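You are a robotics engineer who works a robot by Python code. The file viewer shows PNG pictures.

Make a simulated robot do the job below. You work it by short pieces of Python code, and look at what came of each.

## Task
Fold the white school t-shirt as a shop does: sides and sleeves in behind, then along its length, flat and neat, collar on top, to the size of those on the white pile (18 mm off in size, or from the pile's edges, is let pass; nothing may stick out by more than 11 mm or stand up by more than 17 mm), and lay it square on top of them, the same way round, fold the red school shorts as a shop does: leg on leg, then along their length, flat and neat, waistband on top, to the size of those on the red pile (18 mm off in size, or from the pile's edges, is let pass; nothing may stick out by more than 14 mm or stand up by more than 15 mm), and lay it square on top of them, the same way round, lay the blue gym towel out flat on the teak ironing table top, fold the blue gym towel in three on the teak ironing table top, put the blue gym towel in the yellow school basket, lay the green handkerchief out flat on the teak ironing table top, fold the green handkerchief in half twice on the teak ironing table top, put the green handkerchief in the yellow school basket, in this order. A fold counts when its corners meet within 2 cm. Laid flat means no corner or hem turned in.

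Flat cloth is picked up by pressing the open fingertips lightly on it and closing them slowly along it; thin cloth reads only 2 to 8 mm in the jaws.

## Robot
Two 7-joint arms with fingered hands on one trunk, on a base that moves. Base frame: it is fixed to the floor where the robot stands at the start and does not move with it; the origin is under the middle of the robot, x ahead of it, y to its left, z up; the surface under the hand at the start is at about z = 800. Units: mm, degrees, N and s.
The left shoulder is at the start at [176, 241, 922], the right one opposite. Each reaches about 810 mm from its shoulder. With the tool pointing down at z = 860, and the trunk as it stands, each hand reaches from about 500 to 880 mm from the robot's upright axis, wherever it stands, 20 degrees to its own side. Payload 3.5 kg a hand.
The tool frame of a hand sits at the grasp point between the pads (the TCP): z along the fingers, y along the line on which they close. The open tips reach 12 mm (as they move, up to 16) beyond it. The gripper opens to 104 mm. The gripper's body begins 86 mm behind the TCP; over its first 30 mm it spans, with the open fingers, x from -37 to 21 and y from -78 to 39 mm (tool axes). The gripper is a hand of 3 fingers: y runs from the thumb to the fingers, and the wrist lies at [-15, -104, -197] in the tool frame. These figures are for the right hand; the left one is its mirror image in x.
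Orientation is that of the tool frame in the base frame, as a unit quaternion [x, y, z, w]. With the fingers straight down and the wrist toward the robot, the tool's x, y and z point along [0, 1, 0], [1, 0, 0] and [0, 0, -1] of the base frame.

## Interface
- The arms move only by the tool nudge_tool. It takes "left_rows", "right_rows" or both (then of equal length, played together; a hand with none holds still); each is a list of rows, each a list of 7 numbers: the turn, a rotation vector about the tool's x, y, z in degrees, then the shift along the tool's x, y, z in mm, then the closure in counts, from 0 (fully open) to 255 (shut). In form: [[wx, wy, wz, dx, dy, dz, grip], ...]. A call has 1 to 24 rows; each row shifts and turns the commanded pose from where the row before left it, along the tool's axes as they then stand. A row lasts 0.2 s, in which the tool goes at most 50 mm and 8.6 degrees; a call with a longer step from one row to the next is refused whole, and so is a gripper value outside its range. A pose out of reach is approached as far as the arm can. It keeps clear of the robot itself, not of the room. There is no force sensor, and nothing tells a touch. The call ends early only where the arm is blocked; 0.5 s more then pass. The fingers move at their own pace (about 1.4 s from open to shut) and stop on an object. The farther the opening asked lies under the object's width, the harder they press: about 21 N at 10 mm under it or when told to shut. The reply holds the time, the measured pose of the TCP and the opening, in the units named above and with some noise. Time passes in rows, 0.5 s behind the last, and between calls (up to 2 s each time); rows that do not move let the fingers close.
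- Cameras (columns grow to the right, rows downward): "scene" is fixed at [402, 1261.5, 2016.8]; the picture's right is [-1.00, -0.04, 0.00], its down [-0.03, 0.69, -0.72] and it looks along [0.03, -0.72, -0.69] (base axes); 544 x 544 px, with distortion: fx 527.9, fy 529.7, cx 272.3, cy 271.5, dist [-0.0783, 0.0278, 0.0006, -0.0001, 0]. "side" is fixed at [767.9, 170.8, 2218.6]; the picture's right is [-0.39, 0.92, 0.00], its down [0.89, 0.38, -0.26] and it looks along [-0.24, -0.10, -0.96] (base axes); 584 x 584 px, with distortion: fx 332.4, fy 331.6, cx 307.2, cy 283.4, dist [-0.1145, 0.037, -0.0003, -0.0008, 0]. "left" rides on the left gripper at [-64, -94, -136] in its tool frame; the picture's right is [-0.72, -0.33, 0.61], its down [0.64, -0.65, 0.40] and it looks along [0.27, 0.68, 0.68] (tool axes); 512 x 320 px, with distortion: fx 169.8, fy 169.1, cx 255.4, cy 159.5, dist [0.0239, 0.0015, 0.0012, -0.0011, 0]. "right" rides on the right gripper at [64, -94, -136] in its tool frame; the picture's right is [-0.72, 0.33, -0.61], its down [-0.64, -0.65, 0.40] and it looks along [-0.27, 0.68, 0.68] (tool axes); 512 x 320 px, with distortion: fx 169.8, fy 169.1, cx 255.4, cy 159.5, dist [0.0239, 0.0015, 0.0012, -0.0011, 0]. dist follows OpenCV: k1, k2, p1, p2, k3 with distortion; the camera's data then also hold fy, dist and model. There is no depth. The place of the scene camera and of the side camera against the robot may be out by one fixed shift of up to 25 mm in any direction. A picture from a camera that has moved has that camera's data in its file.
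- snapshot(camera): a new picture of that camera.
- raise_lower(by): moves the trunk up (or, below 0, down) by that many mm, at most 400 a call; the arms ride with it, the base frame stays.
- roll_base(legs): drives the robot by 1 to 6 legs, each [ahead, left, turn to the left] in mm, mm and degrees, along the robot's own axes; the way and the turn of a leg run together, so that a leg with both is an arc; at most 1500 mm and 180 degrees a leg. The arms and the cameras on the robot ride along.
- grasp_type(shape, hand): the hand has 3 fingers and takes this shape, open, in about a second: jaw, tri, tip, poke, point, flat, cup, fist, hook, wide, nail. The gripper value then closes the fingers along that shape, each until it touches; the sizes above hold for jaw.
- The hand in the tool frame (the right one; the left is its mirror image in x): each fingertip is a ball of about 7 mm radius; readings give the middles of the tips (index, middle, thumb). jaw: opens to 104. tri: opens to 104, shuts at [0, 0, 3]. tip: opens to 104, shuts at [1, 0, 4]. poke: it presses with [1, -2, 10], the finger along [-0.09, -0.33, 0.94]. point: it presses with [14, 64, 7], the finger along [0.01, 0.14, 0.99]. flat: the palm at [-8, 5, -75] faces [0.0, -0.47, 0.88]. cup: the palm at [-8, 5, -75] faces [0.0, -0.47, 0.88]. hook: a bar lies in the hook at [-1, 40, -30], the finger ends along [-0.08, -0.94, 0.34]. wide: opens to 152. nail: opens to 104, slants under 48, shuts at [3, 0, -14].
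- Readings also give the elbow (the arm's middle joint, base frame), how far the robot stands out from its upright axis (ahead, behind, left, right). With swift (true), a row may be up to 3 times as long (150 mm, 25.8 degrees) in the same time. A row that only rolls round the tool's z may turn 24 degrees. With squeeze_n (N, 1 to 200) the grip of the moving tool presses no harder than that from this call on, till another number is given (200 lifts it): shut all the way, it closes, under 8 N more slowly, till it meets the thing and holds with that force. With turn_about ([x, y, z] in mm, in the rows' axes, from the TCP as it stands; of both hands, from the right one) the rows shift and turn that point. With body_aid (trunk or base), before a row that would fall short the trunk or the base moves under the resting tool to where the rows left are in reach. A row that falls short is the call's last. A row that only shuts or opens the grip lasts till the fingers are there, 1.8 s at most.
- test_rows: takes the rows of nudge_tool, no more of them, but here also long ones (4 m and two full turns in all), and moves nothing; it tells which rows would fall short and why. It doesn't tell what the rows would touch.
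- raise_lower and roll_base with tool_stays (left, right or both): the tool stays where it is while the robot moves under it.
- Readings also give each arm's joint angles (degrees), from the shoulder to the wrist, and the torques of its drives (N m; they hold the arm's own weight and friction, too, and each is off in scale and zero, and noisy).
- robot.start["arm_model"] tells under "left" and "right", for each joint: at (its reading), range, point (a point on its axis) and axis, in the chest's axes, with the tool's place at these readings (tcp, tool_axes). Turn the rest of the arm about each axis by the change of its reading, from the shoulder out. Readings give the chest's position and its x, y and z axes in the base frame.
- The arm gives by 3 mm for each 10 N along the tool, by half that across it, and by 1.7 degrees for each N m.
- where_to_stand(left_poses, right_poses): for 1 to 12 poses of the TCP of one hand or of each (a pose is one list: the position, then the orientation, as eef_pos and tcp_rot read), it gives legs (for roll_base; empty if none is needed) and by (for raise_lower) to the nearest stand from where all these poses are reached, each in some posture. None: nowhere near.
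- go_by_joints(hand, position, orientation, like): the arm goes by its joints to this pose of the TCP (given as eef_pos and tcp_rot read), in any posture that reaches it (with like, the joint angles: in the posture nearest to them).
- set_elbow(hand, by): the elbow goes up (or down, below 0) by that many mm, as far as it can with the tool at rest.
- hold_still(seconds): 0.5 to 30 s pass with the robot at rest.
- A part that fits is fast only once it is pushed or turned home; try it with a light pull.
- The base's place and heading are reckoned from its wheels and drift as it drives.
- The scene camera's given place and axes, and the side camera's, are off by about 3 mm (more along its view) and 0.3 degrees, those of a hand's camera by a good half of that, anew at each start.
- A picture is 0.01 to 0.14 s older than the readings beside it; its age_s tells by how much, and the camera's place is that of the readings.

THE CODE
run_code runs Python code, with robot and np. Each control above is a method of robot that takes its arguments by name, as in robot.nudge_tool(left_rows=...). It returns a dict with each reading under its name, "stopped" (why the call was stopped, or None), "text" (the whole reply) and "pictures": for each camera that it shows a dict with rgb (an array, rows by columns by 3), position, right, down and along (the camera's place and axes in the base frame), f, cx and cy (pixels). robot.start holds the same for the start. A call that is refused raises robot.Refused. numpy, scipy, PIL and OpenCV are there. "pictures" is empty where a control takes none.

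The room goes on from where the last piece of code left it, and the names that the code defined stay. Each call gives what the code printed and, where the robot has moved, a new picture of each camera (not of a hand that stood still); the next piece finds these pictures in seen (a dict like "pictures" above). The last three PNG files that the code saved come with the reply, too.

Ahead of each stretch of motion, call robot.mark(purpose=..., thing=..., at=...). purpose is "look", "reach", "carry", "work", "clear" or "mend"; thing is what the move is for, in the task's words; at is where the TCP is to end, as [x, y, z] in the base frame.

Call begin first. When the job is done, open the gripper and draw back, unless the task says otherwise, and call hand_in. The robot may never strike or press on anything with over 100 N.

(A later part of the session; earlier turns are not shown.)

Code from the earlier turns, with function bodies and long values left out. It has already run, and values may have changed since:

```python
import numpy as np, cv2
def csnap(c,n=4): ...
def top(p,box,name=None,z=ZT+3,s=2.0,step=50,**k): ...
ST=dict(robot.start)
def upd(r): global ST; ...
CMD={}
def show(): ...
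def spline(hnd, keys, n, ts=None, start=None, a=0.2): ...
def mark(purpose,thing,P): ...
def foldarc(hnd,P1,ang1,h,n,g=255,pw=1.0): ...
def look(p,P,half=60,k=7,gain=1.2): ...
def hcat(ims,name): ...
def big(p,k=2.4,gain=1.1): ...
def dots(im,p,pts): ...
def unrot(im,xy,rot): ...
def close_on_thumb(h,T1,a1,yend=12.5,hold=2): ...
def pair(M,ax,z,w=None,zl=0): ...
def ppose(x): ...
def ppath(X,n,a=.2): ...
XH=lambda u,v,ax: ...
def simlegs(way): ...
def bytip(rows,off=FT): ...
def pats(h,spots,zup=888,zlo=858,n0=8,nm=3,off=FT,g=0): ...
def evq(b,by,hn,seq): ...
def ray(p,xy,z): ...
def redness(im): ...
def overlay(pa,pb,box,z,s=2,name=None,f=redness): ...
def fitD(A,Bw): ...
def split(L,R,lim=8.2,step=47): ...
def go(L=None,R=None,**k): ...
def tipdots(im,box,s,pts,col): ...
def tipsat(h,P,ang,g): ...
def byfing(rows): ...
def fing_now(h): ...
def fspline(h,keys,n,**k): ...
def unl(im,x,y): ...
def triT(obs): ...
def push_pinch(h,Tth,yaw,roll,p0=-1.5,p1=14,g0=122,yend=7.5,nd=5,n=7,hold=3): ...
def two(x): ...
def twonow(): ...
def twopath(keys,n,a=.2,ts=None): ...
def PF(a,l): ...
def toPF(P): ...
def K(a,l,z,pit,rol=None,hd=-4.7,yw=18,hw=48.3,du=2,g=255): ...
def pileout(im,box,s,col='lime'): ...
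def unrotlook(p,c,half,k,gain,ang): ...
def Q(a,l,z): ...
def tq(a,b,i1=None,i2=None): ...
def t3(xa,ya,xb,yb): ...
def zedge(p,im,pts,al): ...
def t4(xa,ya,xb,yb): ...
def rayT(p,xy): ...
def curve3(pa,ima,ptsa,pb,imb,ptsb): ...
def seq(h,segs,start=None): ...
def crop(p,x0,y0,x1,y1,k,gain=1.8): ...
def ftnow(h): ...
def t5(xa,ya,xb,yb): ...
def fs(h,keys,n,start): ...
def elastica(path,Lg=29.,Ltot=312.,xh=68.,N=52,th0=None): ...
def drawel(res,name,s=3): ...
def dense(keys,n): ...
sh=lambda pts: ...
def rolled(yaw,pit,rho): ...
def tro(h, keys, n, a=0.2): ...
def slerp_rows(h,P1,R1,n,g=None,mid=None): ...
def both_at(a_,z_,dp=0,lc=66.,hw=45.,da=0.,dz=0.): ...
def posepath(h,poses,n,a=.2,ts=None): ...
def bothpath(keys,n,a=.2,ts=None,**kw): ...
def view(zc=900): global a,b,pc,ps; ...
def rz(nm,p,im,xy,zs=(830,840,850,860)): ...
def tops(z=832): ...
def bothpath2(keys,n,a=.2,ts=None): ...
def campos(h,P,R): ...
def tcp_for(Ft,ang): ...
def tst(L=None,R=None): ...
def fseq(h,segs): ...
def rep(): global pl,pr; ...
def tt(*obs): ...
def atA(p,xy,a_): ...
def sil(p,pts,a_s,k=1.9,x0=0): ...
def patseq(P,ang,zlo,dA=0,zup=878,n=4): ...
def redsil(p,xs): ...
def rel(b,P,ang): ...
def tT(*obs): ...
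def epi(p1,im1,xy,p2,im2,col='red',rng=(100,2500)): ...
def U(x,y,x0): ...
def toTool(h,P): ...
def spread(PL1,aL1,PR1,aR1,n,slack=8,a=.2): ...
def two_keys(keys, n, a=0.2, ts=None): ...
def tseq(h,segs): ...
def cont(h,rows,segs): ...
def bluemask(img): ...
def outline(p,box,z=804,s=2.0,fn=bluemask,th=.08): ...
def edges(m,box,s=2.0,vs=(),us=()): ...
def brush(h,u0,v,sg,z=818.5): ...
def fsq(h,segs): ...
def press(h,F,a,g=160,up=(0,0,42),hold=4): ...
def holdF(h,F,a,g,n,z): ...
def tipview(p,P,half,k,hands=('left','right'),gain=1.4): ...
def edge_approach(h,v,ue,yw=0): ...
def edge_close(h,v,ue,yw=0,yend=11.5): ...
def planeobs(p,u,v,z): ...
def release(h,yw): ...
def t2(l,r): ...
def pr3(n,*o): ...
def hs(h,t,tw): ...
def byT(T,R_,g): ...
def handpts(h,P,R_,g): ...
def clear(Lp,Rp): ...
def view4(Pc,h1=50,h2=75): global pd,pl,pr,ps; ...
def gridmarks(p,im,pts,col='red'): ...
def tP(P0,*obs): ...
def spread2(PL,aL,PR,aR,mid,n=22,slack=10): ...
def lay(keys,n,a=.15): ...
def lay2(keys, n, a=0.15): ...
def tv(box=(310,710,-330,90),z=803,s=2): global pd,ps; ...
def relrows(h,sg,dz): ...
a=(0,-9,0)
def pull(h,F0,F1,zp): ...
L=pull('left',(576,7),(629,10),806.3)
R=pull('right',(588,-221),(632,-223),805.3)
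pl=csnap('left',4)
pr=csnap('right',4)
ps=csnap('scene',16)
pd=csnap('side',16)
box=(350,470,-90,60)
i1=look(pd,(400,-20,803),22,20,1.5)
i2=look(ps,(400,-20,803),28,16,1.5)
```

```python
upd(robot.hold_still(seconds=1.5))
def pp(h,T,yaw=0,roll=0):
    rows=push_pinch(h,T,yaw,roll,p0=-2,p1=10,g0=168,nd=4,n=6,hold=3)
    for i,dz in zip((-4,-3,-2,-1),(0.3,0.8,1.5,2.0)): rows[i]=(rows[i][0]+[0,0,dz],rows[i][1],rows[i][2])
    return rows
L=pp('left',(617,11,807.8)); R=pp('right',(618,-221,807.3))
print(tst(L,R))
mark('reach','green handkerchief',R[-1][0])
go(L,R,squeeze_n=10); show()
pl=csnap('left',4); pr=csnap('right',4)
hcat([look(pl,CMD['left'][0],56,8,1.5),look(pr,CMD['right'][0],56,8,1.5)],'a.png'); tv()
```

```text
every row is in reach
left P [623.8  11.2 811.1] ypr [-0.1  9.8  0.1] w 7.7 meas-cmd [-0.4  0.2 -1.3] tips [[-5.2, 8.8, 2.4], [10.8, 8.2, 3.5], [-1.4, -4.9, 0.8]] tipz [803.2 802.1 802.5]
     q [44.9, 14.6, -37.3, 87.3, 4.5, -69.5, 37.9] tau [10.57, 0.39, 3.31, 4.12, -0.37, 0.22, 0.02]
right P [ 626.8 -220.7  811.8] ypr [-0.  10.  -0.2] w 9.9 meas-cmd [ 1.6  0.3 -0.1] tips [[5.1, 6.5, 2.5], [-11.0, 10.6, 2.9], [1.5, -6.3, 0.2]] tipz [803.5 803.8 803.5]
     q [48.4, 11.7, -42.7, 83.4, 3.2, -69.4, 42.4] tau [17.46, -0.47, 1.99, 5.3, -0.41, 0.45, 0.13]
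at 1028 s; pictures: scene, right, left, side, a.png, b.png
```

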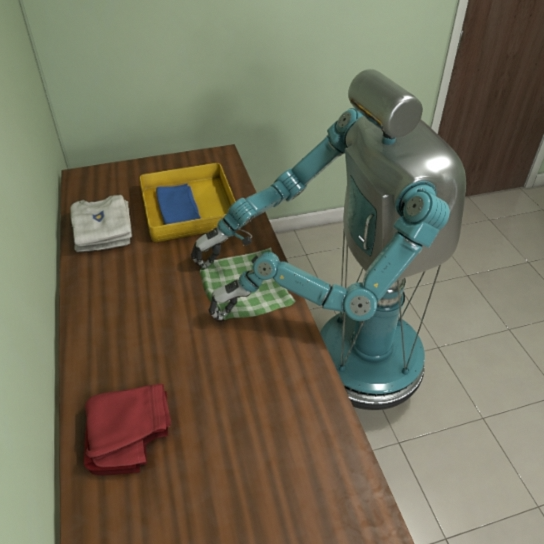

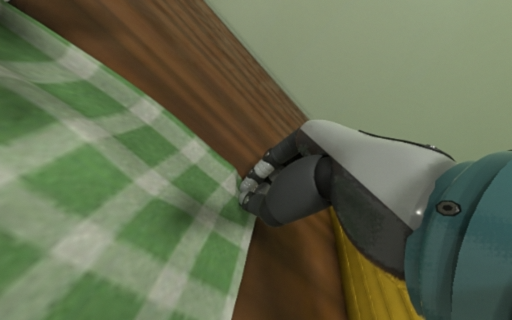

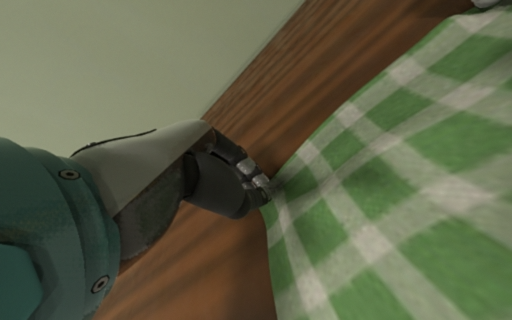

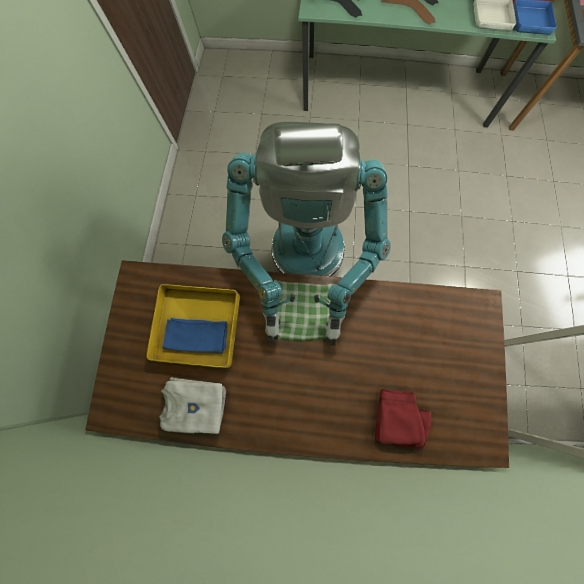

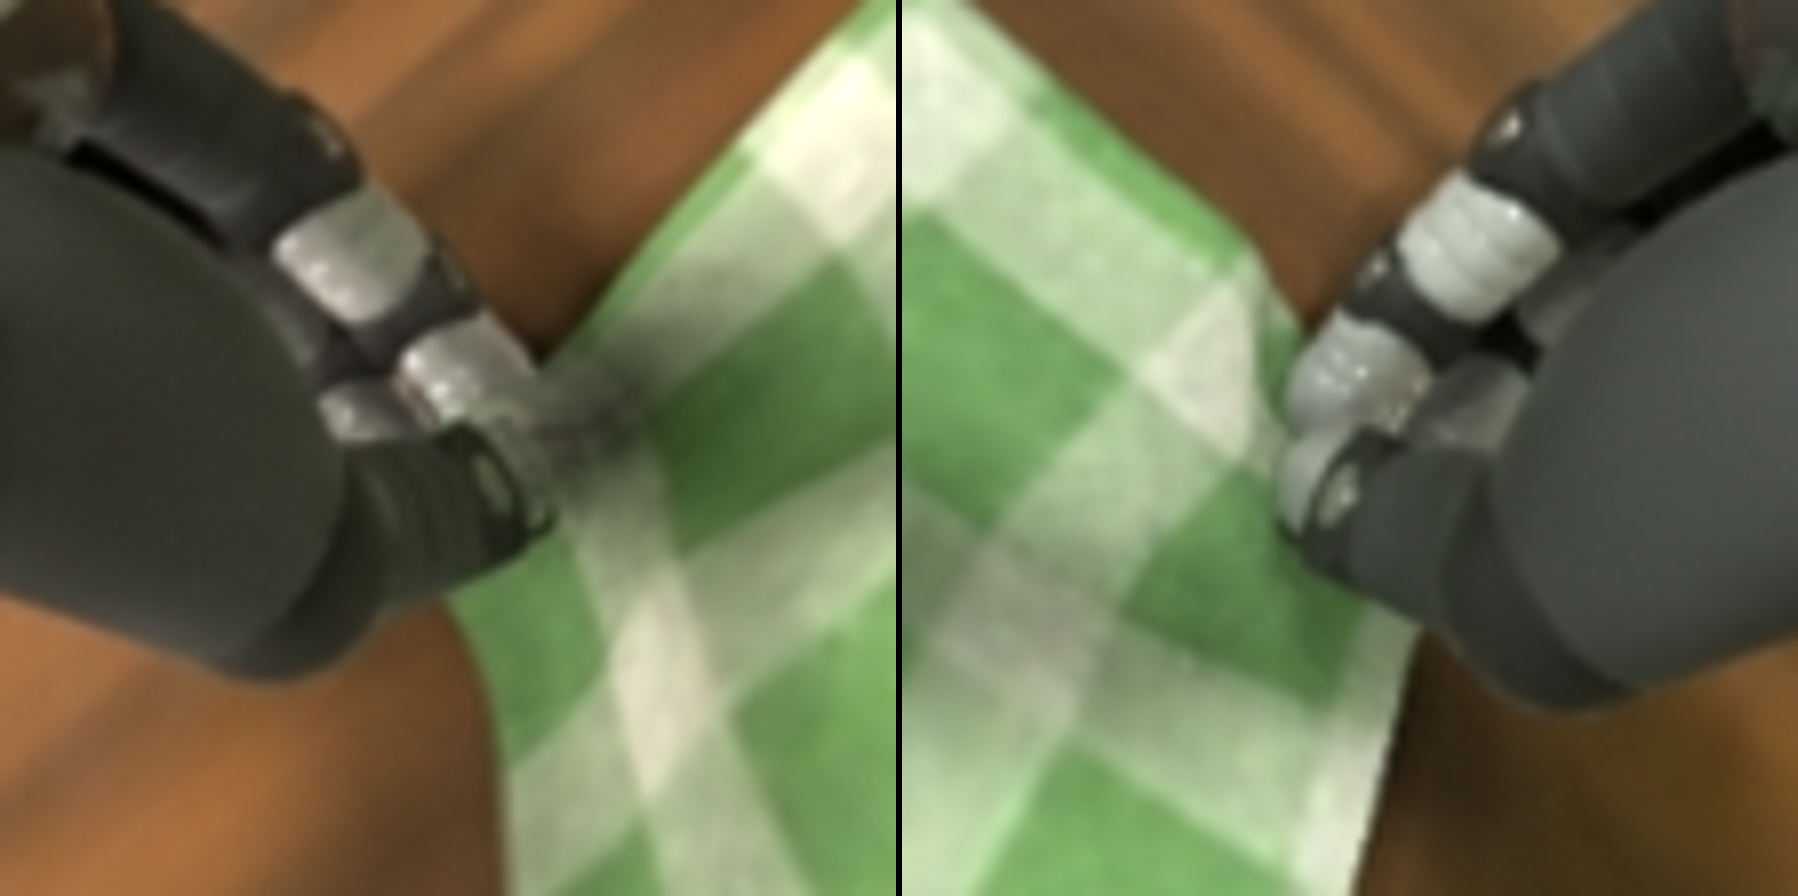

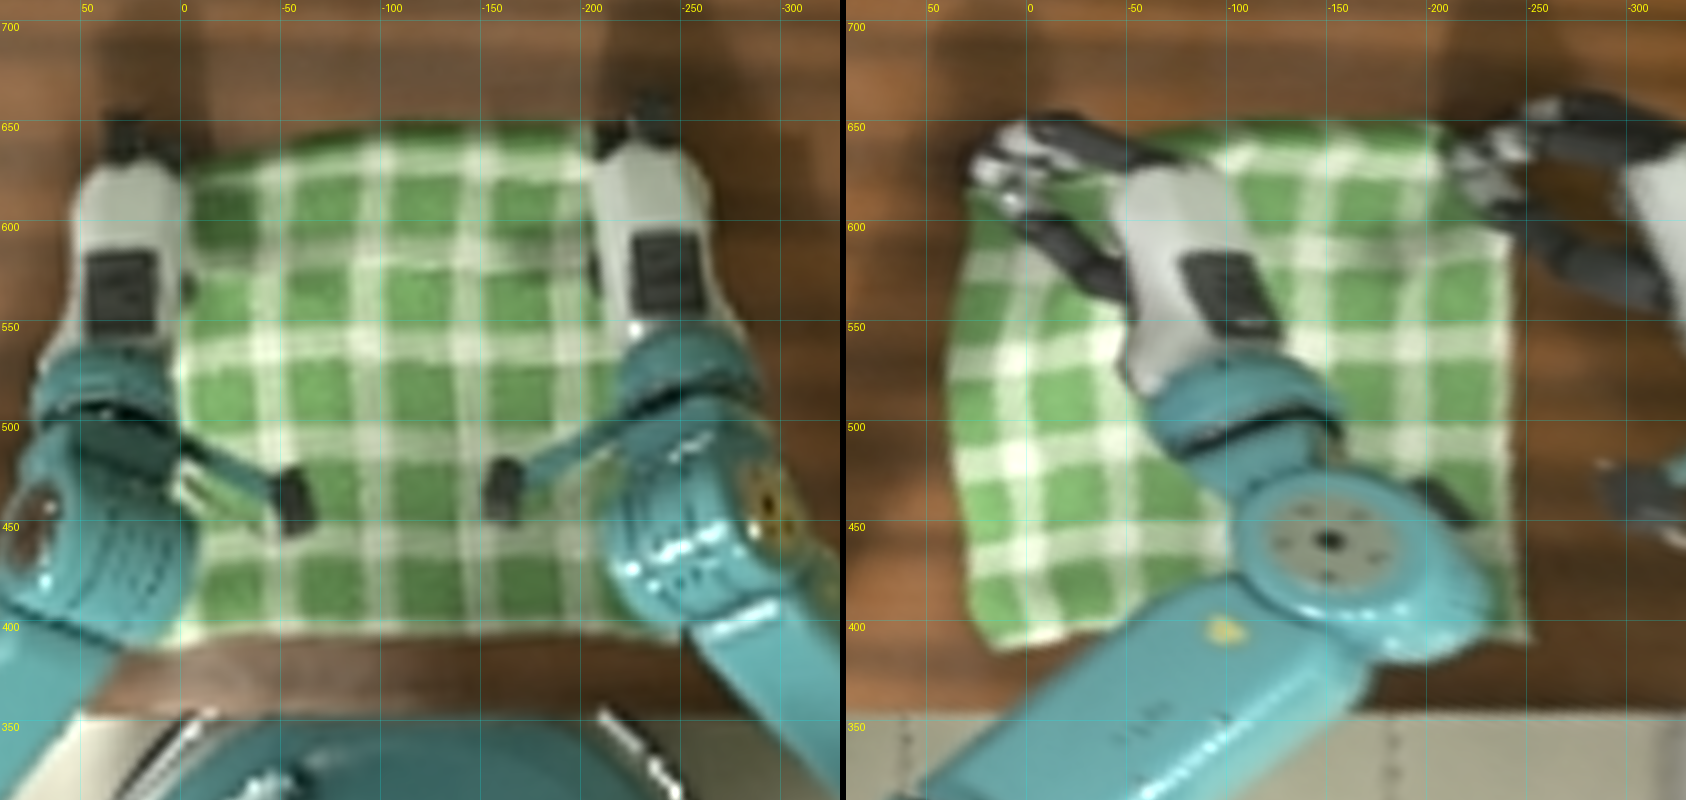

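```python
L=spline('left',[(CMD['left'][0]+[-3,0,24],(0,11,0),255)],5,a=.25); R=spline('right',[(CMD['right'][0]+[-3,0,24],(0,11,0),255)],5,a=.25)
mark('work','green handkerchief',R[-1][0])
go(L,R); show()
pl=csnap('left',4); pr=csnap('right',4)
hcat([look(pl,CMD['left'][0],75,6,1.5),look(pr,CMD['right'][0],75,6,1.5)],'a.png'); tv()
```

```text
left P [620.4  10.1 835. ] ypr [-0.2 10.8 -0.2] w 4.9 meas-cmd [-0.8 -0.9 -1.4] tips [[-6.1, 9.5, 2.7], [10.8, 6.2, 2.1], [-1.4, -4.9, 0.8]] tipz [827.1 827.1 826.3]
     q [46.0, 15.9, -37.6, 91.4, 5.6, -72.7, 38.6] tau [11.23, -0.31, 4.02, 4.36, -0.41, 0.56, 0.04]
right P [ 623.3 -221.6  834.4] ypr [ 0.  11.  -0.1] w 4.5 meas-cmd [ 1.1 -0.6 -1.5] tips [[5.9, 4.4, 1.6], [-11.4, 6.7, 2.2], [1.6, -3.0, 0.2]] tipz [826.7 826.6 826.6]
     q [48.9, 12.3, -41.9, 87.6, 3.4, -72.8, 42.0] tau [17.95, -1.84, 1.86, 5.36, -0.35, 0.63, 0.14]
at 1030 s; pictures: scene, right, left, side, a.png, b.png
```

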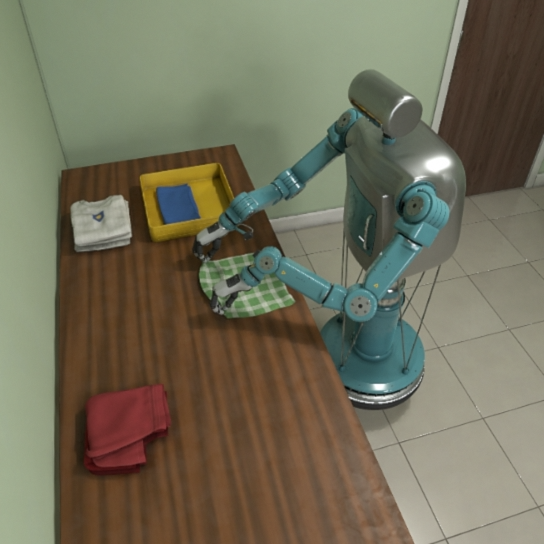

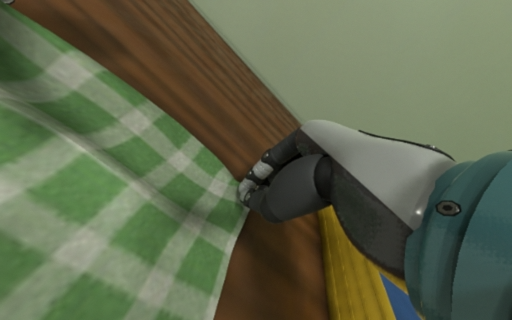

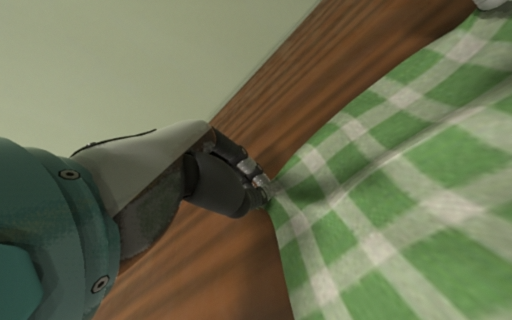

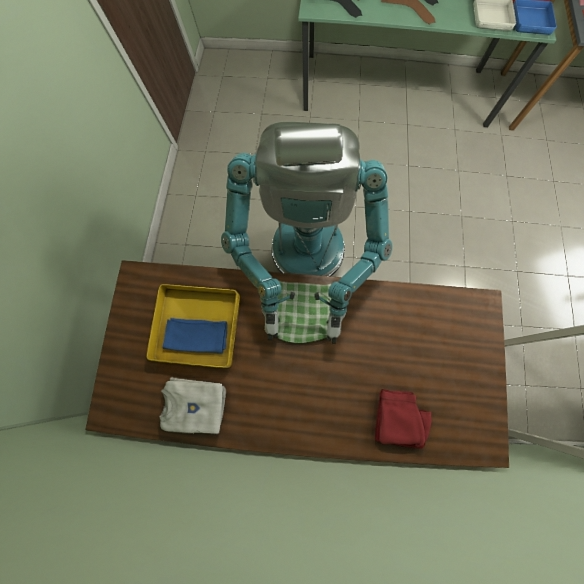

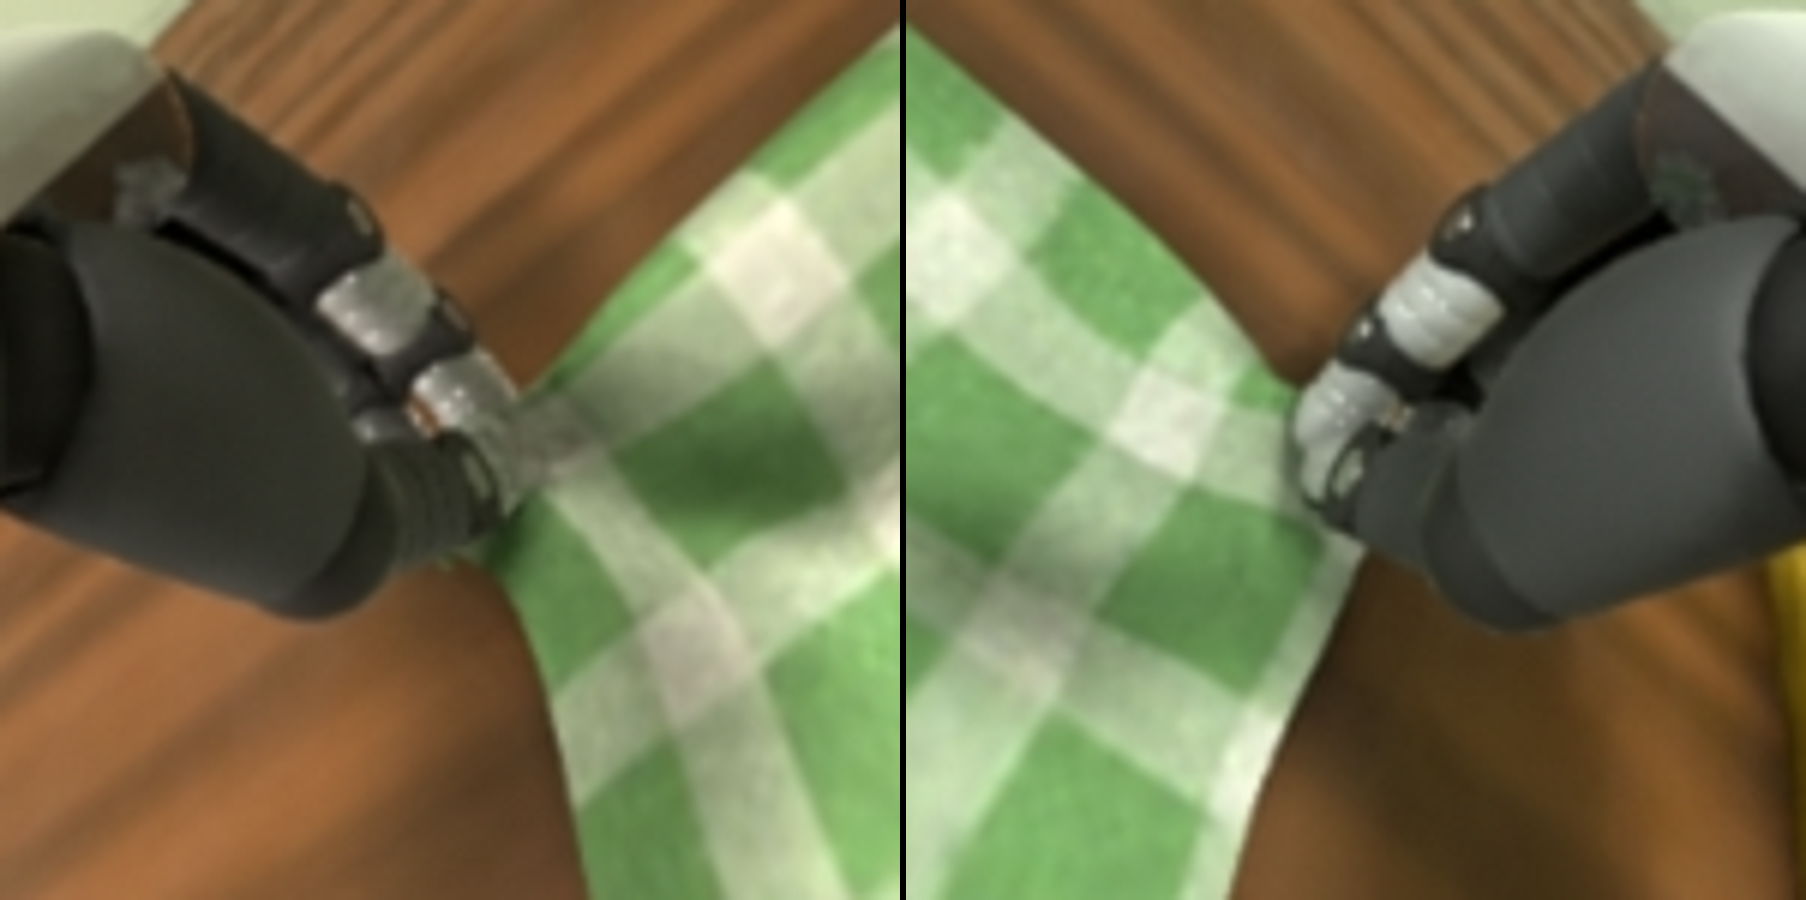

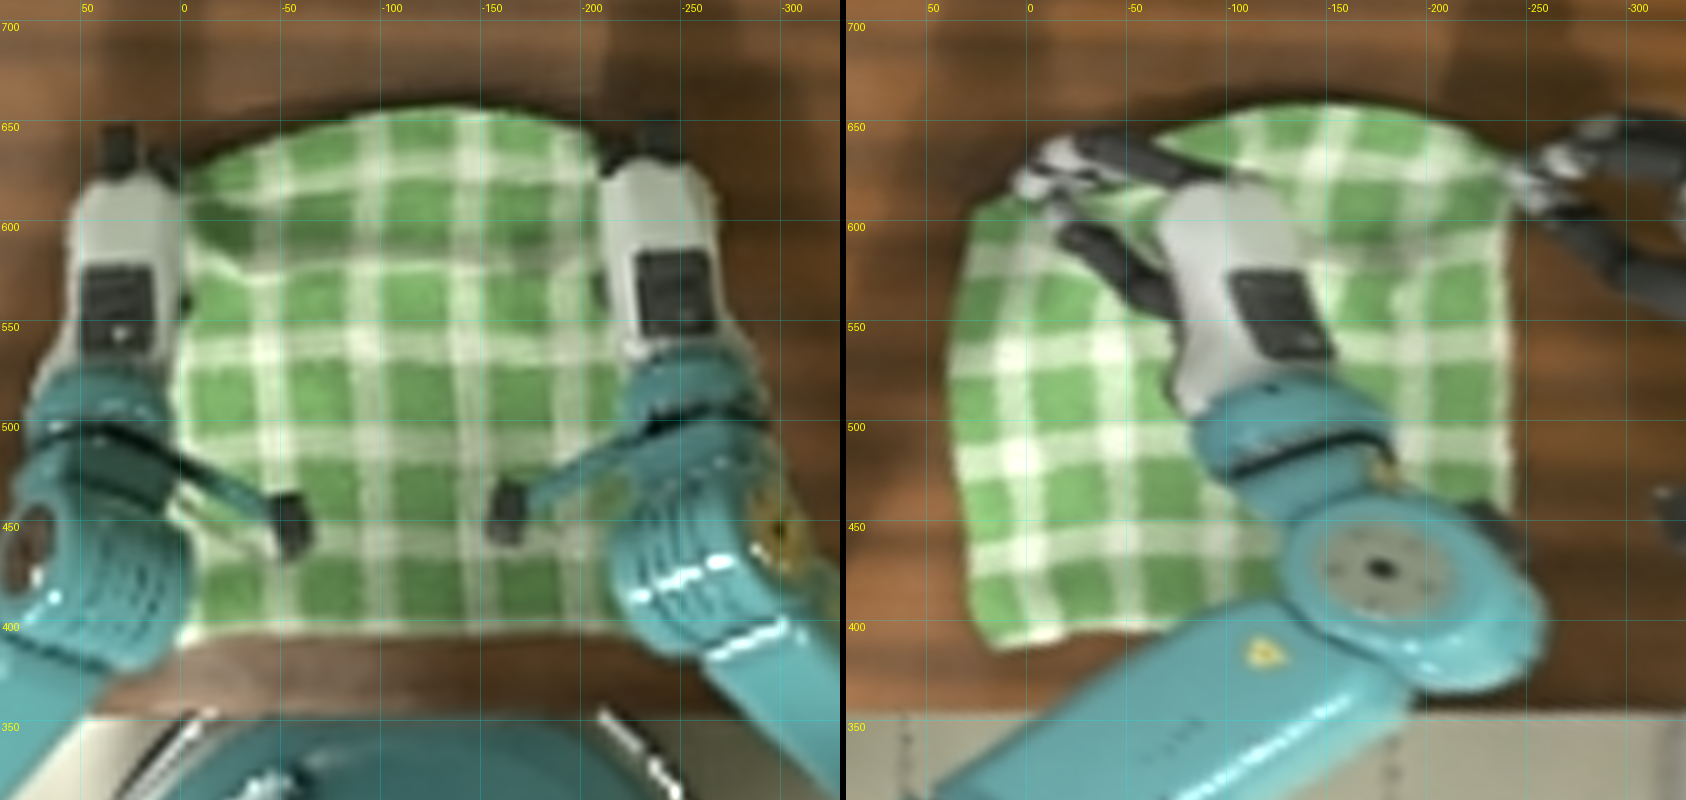

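```python
L=foldarc('left',(416,5,830),(0,24,0),60,17,pw=.8); R=foldarc('right',(417,-225,830),(0,24,0),60,17,pw=.8)
print(tst(L,R))
mark('work','green handkerchief',R[-1][0])
go(L,R); show(); print(ST['left_elbow'],ST['right_elbow'])
pl=csnap('left',4); pr=csnap('right',4)
hcat([big(pl,2,1.3),big(pr,2,1.3)],'a.png'); tv((330,600,-290,70),z=806,s=2.5)
```

```text
every row is in reach
left P [415.2   3.5 829.2] ypr [-0.3 23.8 -0. ] w 4.8 meas-cmd [-0.8 -1.5 -0.8] tips [[-6.1, 9.5, 2.7], [10.8, 6.2, 2.1], [-1.4, -4.9, 0.8]] tipz [823.6 822.8 819.5]
     q [13.2, 30.0, -49.5, 135.6, -28.3, -79.0, 56.6] tau [3.0, 2.3, 2.89, 4.58, -0.78, 0.55, 0.14]
right P [ 417.7 -225.5  830.6] ypr [ 0.1 23.9 -0.3] w 4.5 meas-cmd [ 0.7 -0.5  0.6] tips [[5.9, 4.4, 1.6], [-11.4, 6.7, 2.2], [0.7, -2.3, 0.4]] tipz [823.9 824.4 822.3]
     q [19.3, 28.4, -56.2, 133.3, -28.8, -83.0, 59.3] tau [7.95, 0.44, 1.42, 5.76, -0.5, 0.64, 0.24]
[25.0, 273.1, 885.2] [249.0, -431.9, 884.5]
(picture shrunk)
at 1035 s; pictures: scene, right, left, side, a.png, b.png
```

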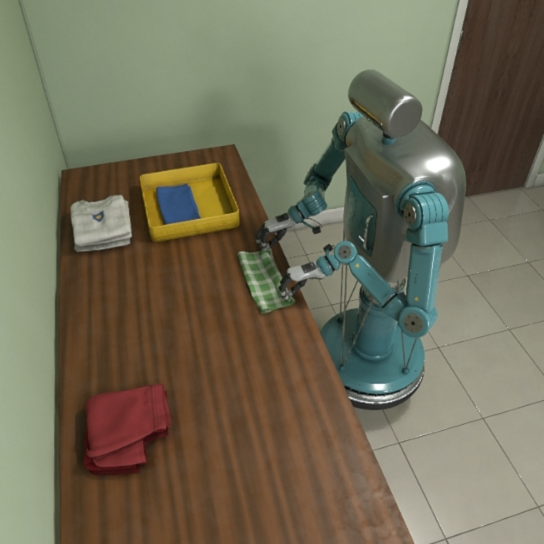

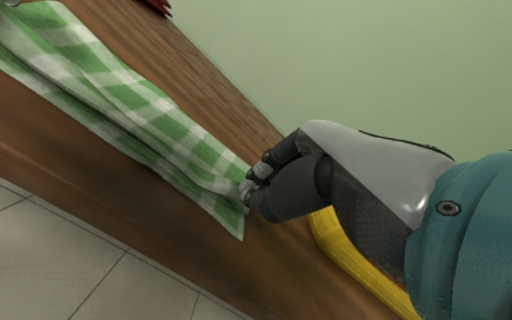

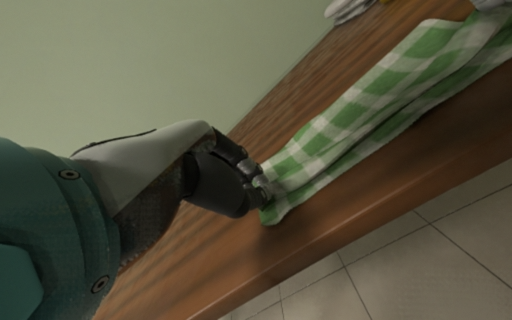

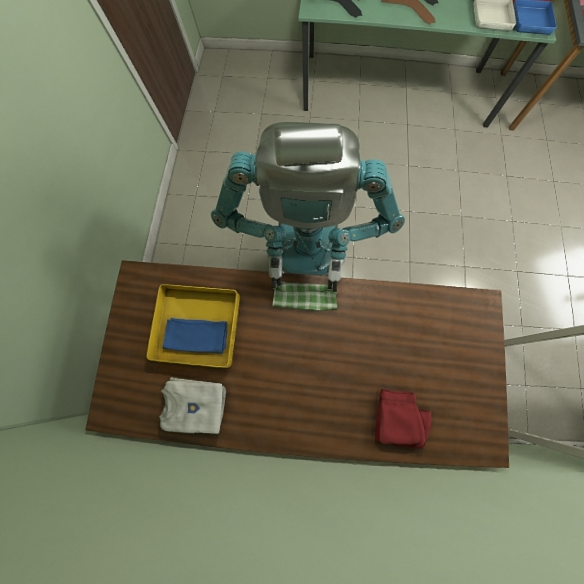

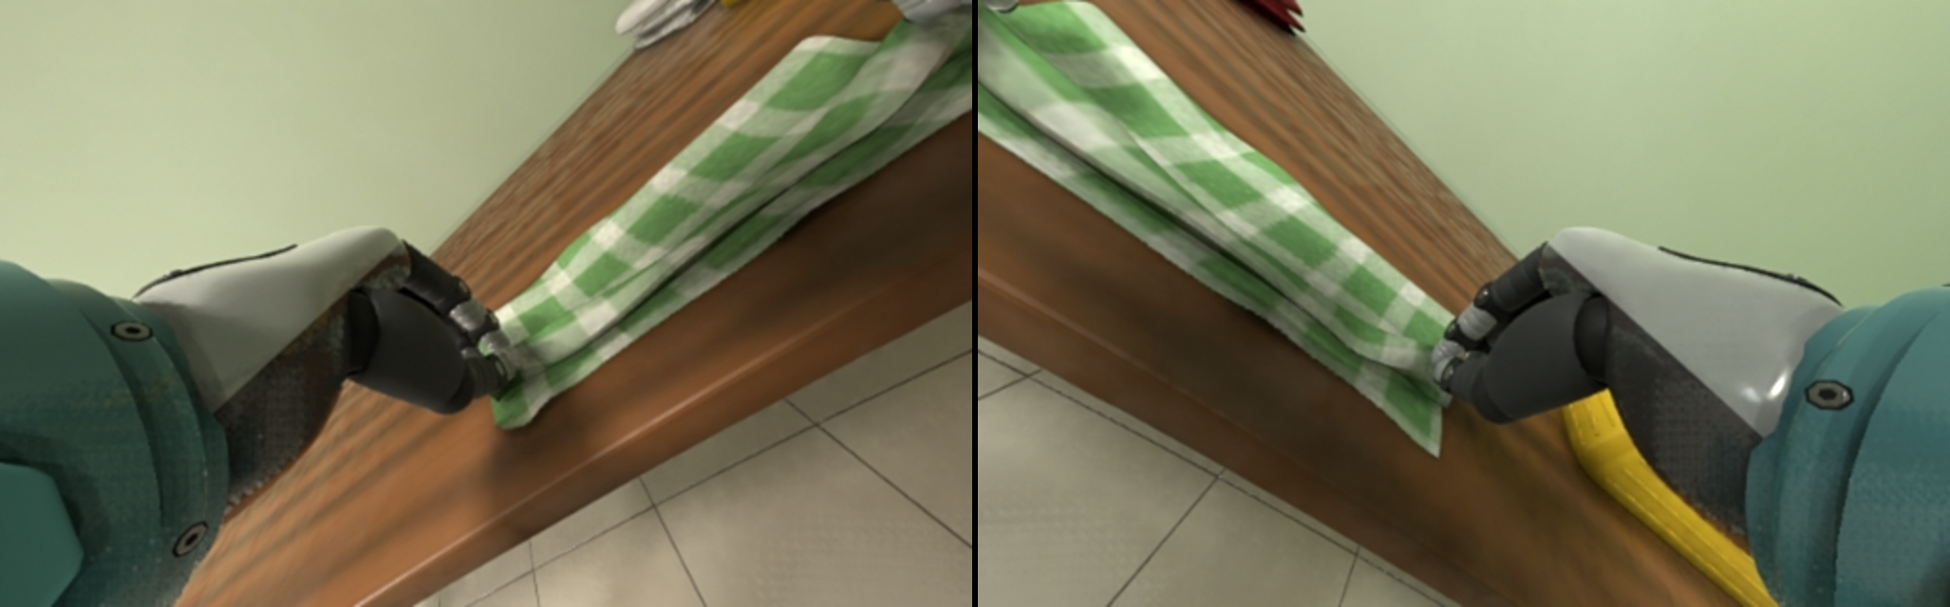

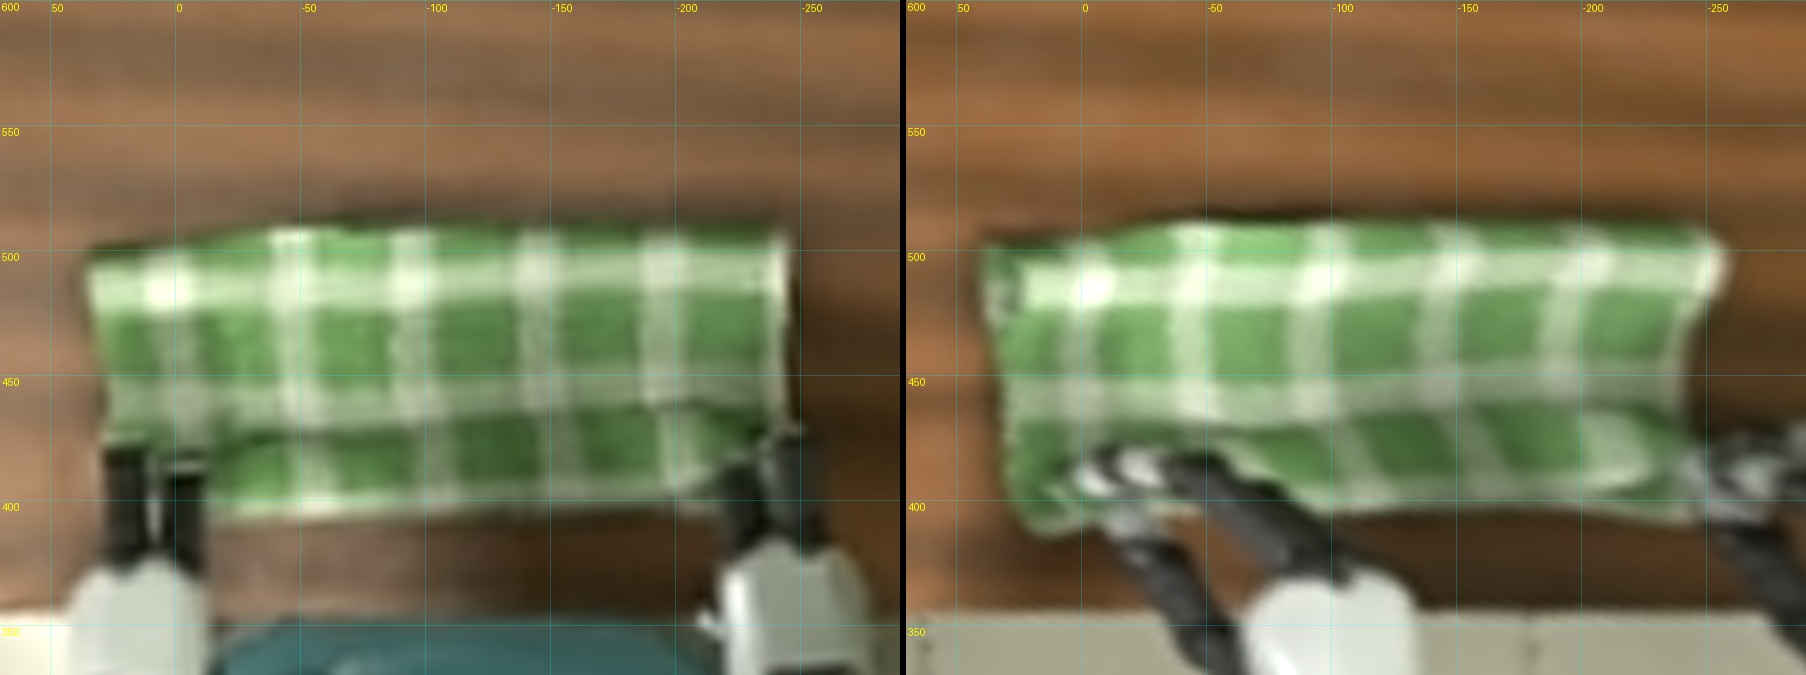

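```python
hcat([crop(pl,230,20,500,240,3,1.5),crop(pr,12,0,282,250,3,1.5)],'a.png')
ps=csnap('scene',10)
hcat([look(ps,(450,-20,810),28,16,1.5),look(ps,(450,-200,810),28,16,1.5)],'b.png')
```

```text
at 1035 s; pictures: a.png, b.png
```

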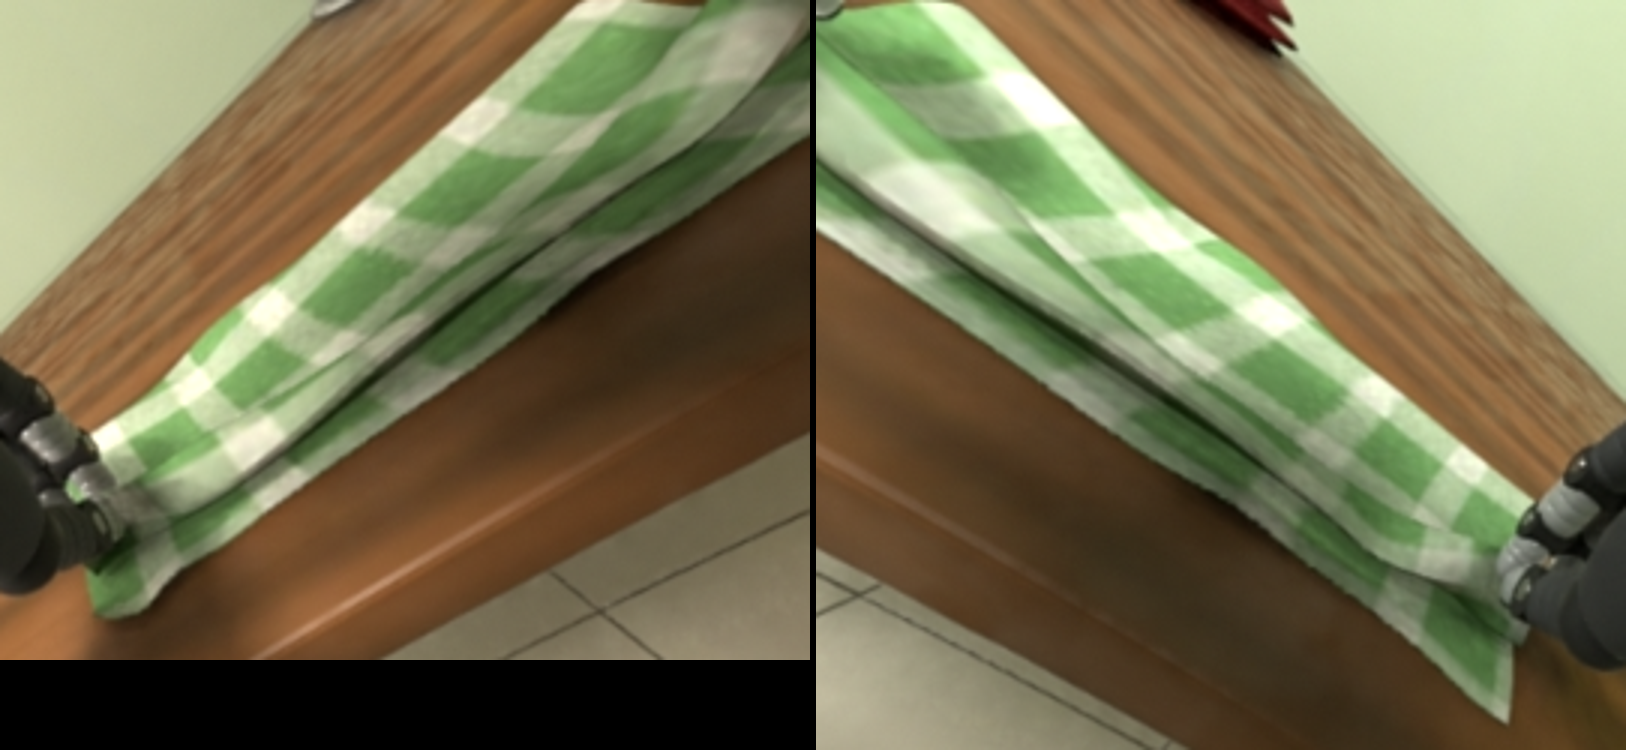

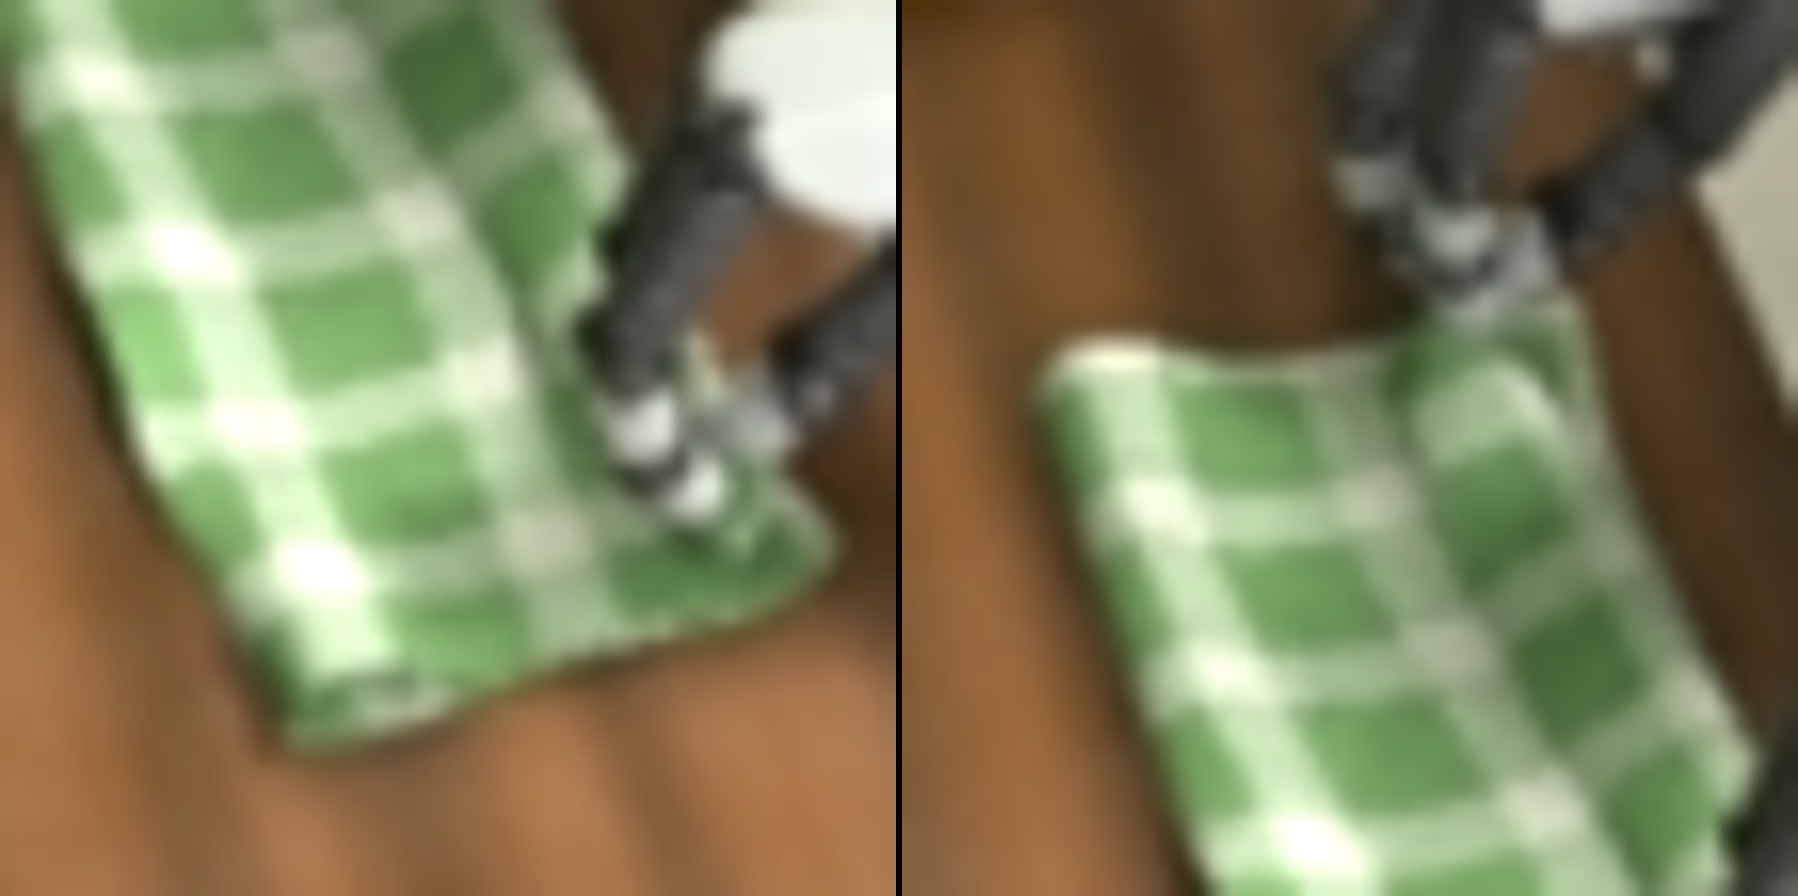

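```python
def back(h,v,ue):
    return seq(h,[([((432,v,858),(0,20,0),255),((478,v,888),(0,14,0),255),((508,v,882),(0,12,0),255)],7,.25),([((478,v,853),(0,18,0),255),((ue,v,827),(0,24,0),255)],7,.25)])
L=back('left',6,438); R=back('right',-225,441)
print(tst(L,R))
mark('mend','green handkerchief',R[-1][0])
go(L,R); show()
pl=csnap('left',4); pr=csnap('right',4)
hcat([crop(pl,230,20,500,260,3,1.5),crop(pr,12,0,282,260,3,1.5)],'a.png'); tv((330,600,-290,70),z=806,s=2.5)
```

```text
every row is in reach
left P [437.7   5.9 826.4] ypr [-0.3 23.8 -0. ] w 4.8 meas-cmd [-0.3 -0.1 -0.6] tips [[-6.1, 9.5, 2.7], [11.5, 6.5, 3.0], [-1.4, -4.9, 0.8]] tipz [820.8 819.3 816.7]
     q [14.9, 28.7, -47.0, 132.0, -25.5, -76.5, 55.3] tau [3.82, 1.9, 3.03, 5.08, -0.62, 0.48, 0.12]
right P [ 443.1 -224.3  825.8] ypr [ 0.2 24.  -0.2] w 4.5 meas-cmd [ 2.1  0.7 -1.2] tips [[5.9, 4.4, 1.6], [-11.4, 6.7, 2.2], [0.7, -2.3, 0.4]] tipz [819.1 819.6 817.5]
     q [21.0, 26.9, -53.5, 128.8, -26.1, -79.6, 58.3] tau [7.94, 0.23, 1.55, 6.08, -0.44, 0.51, 0.13]
at 1038 s; pictures: scene, right, left, side, a.png, b.png
```

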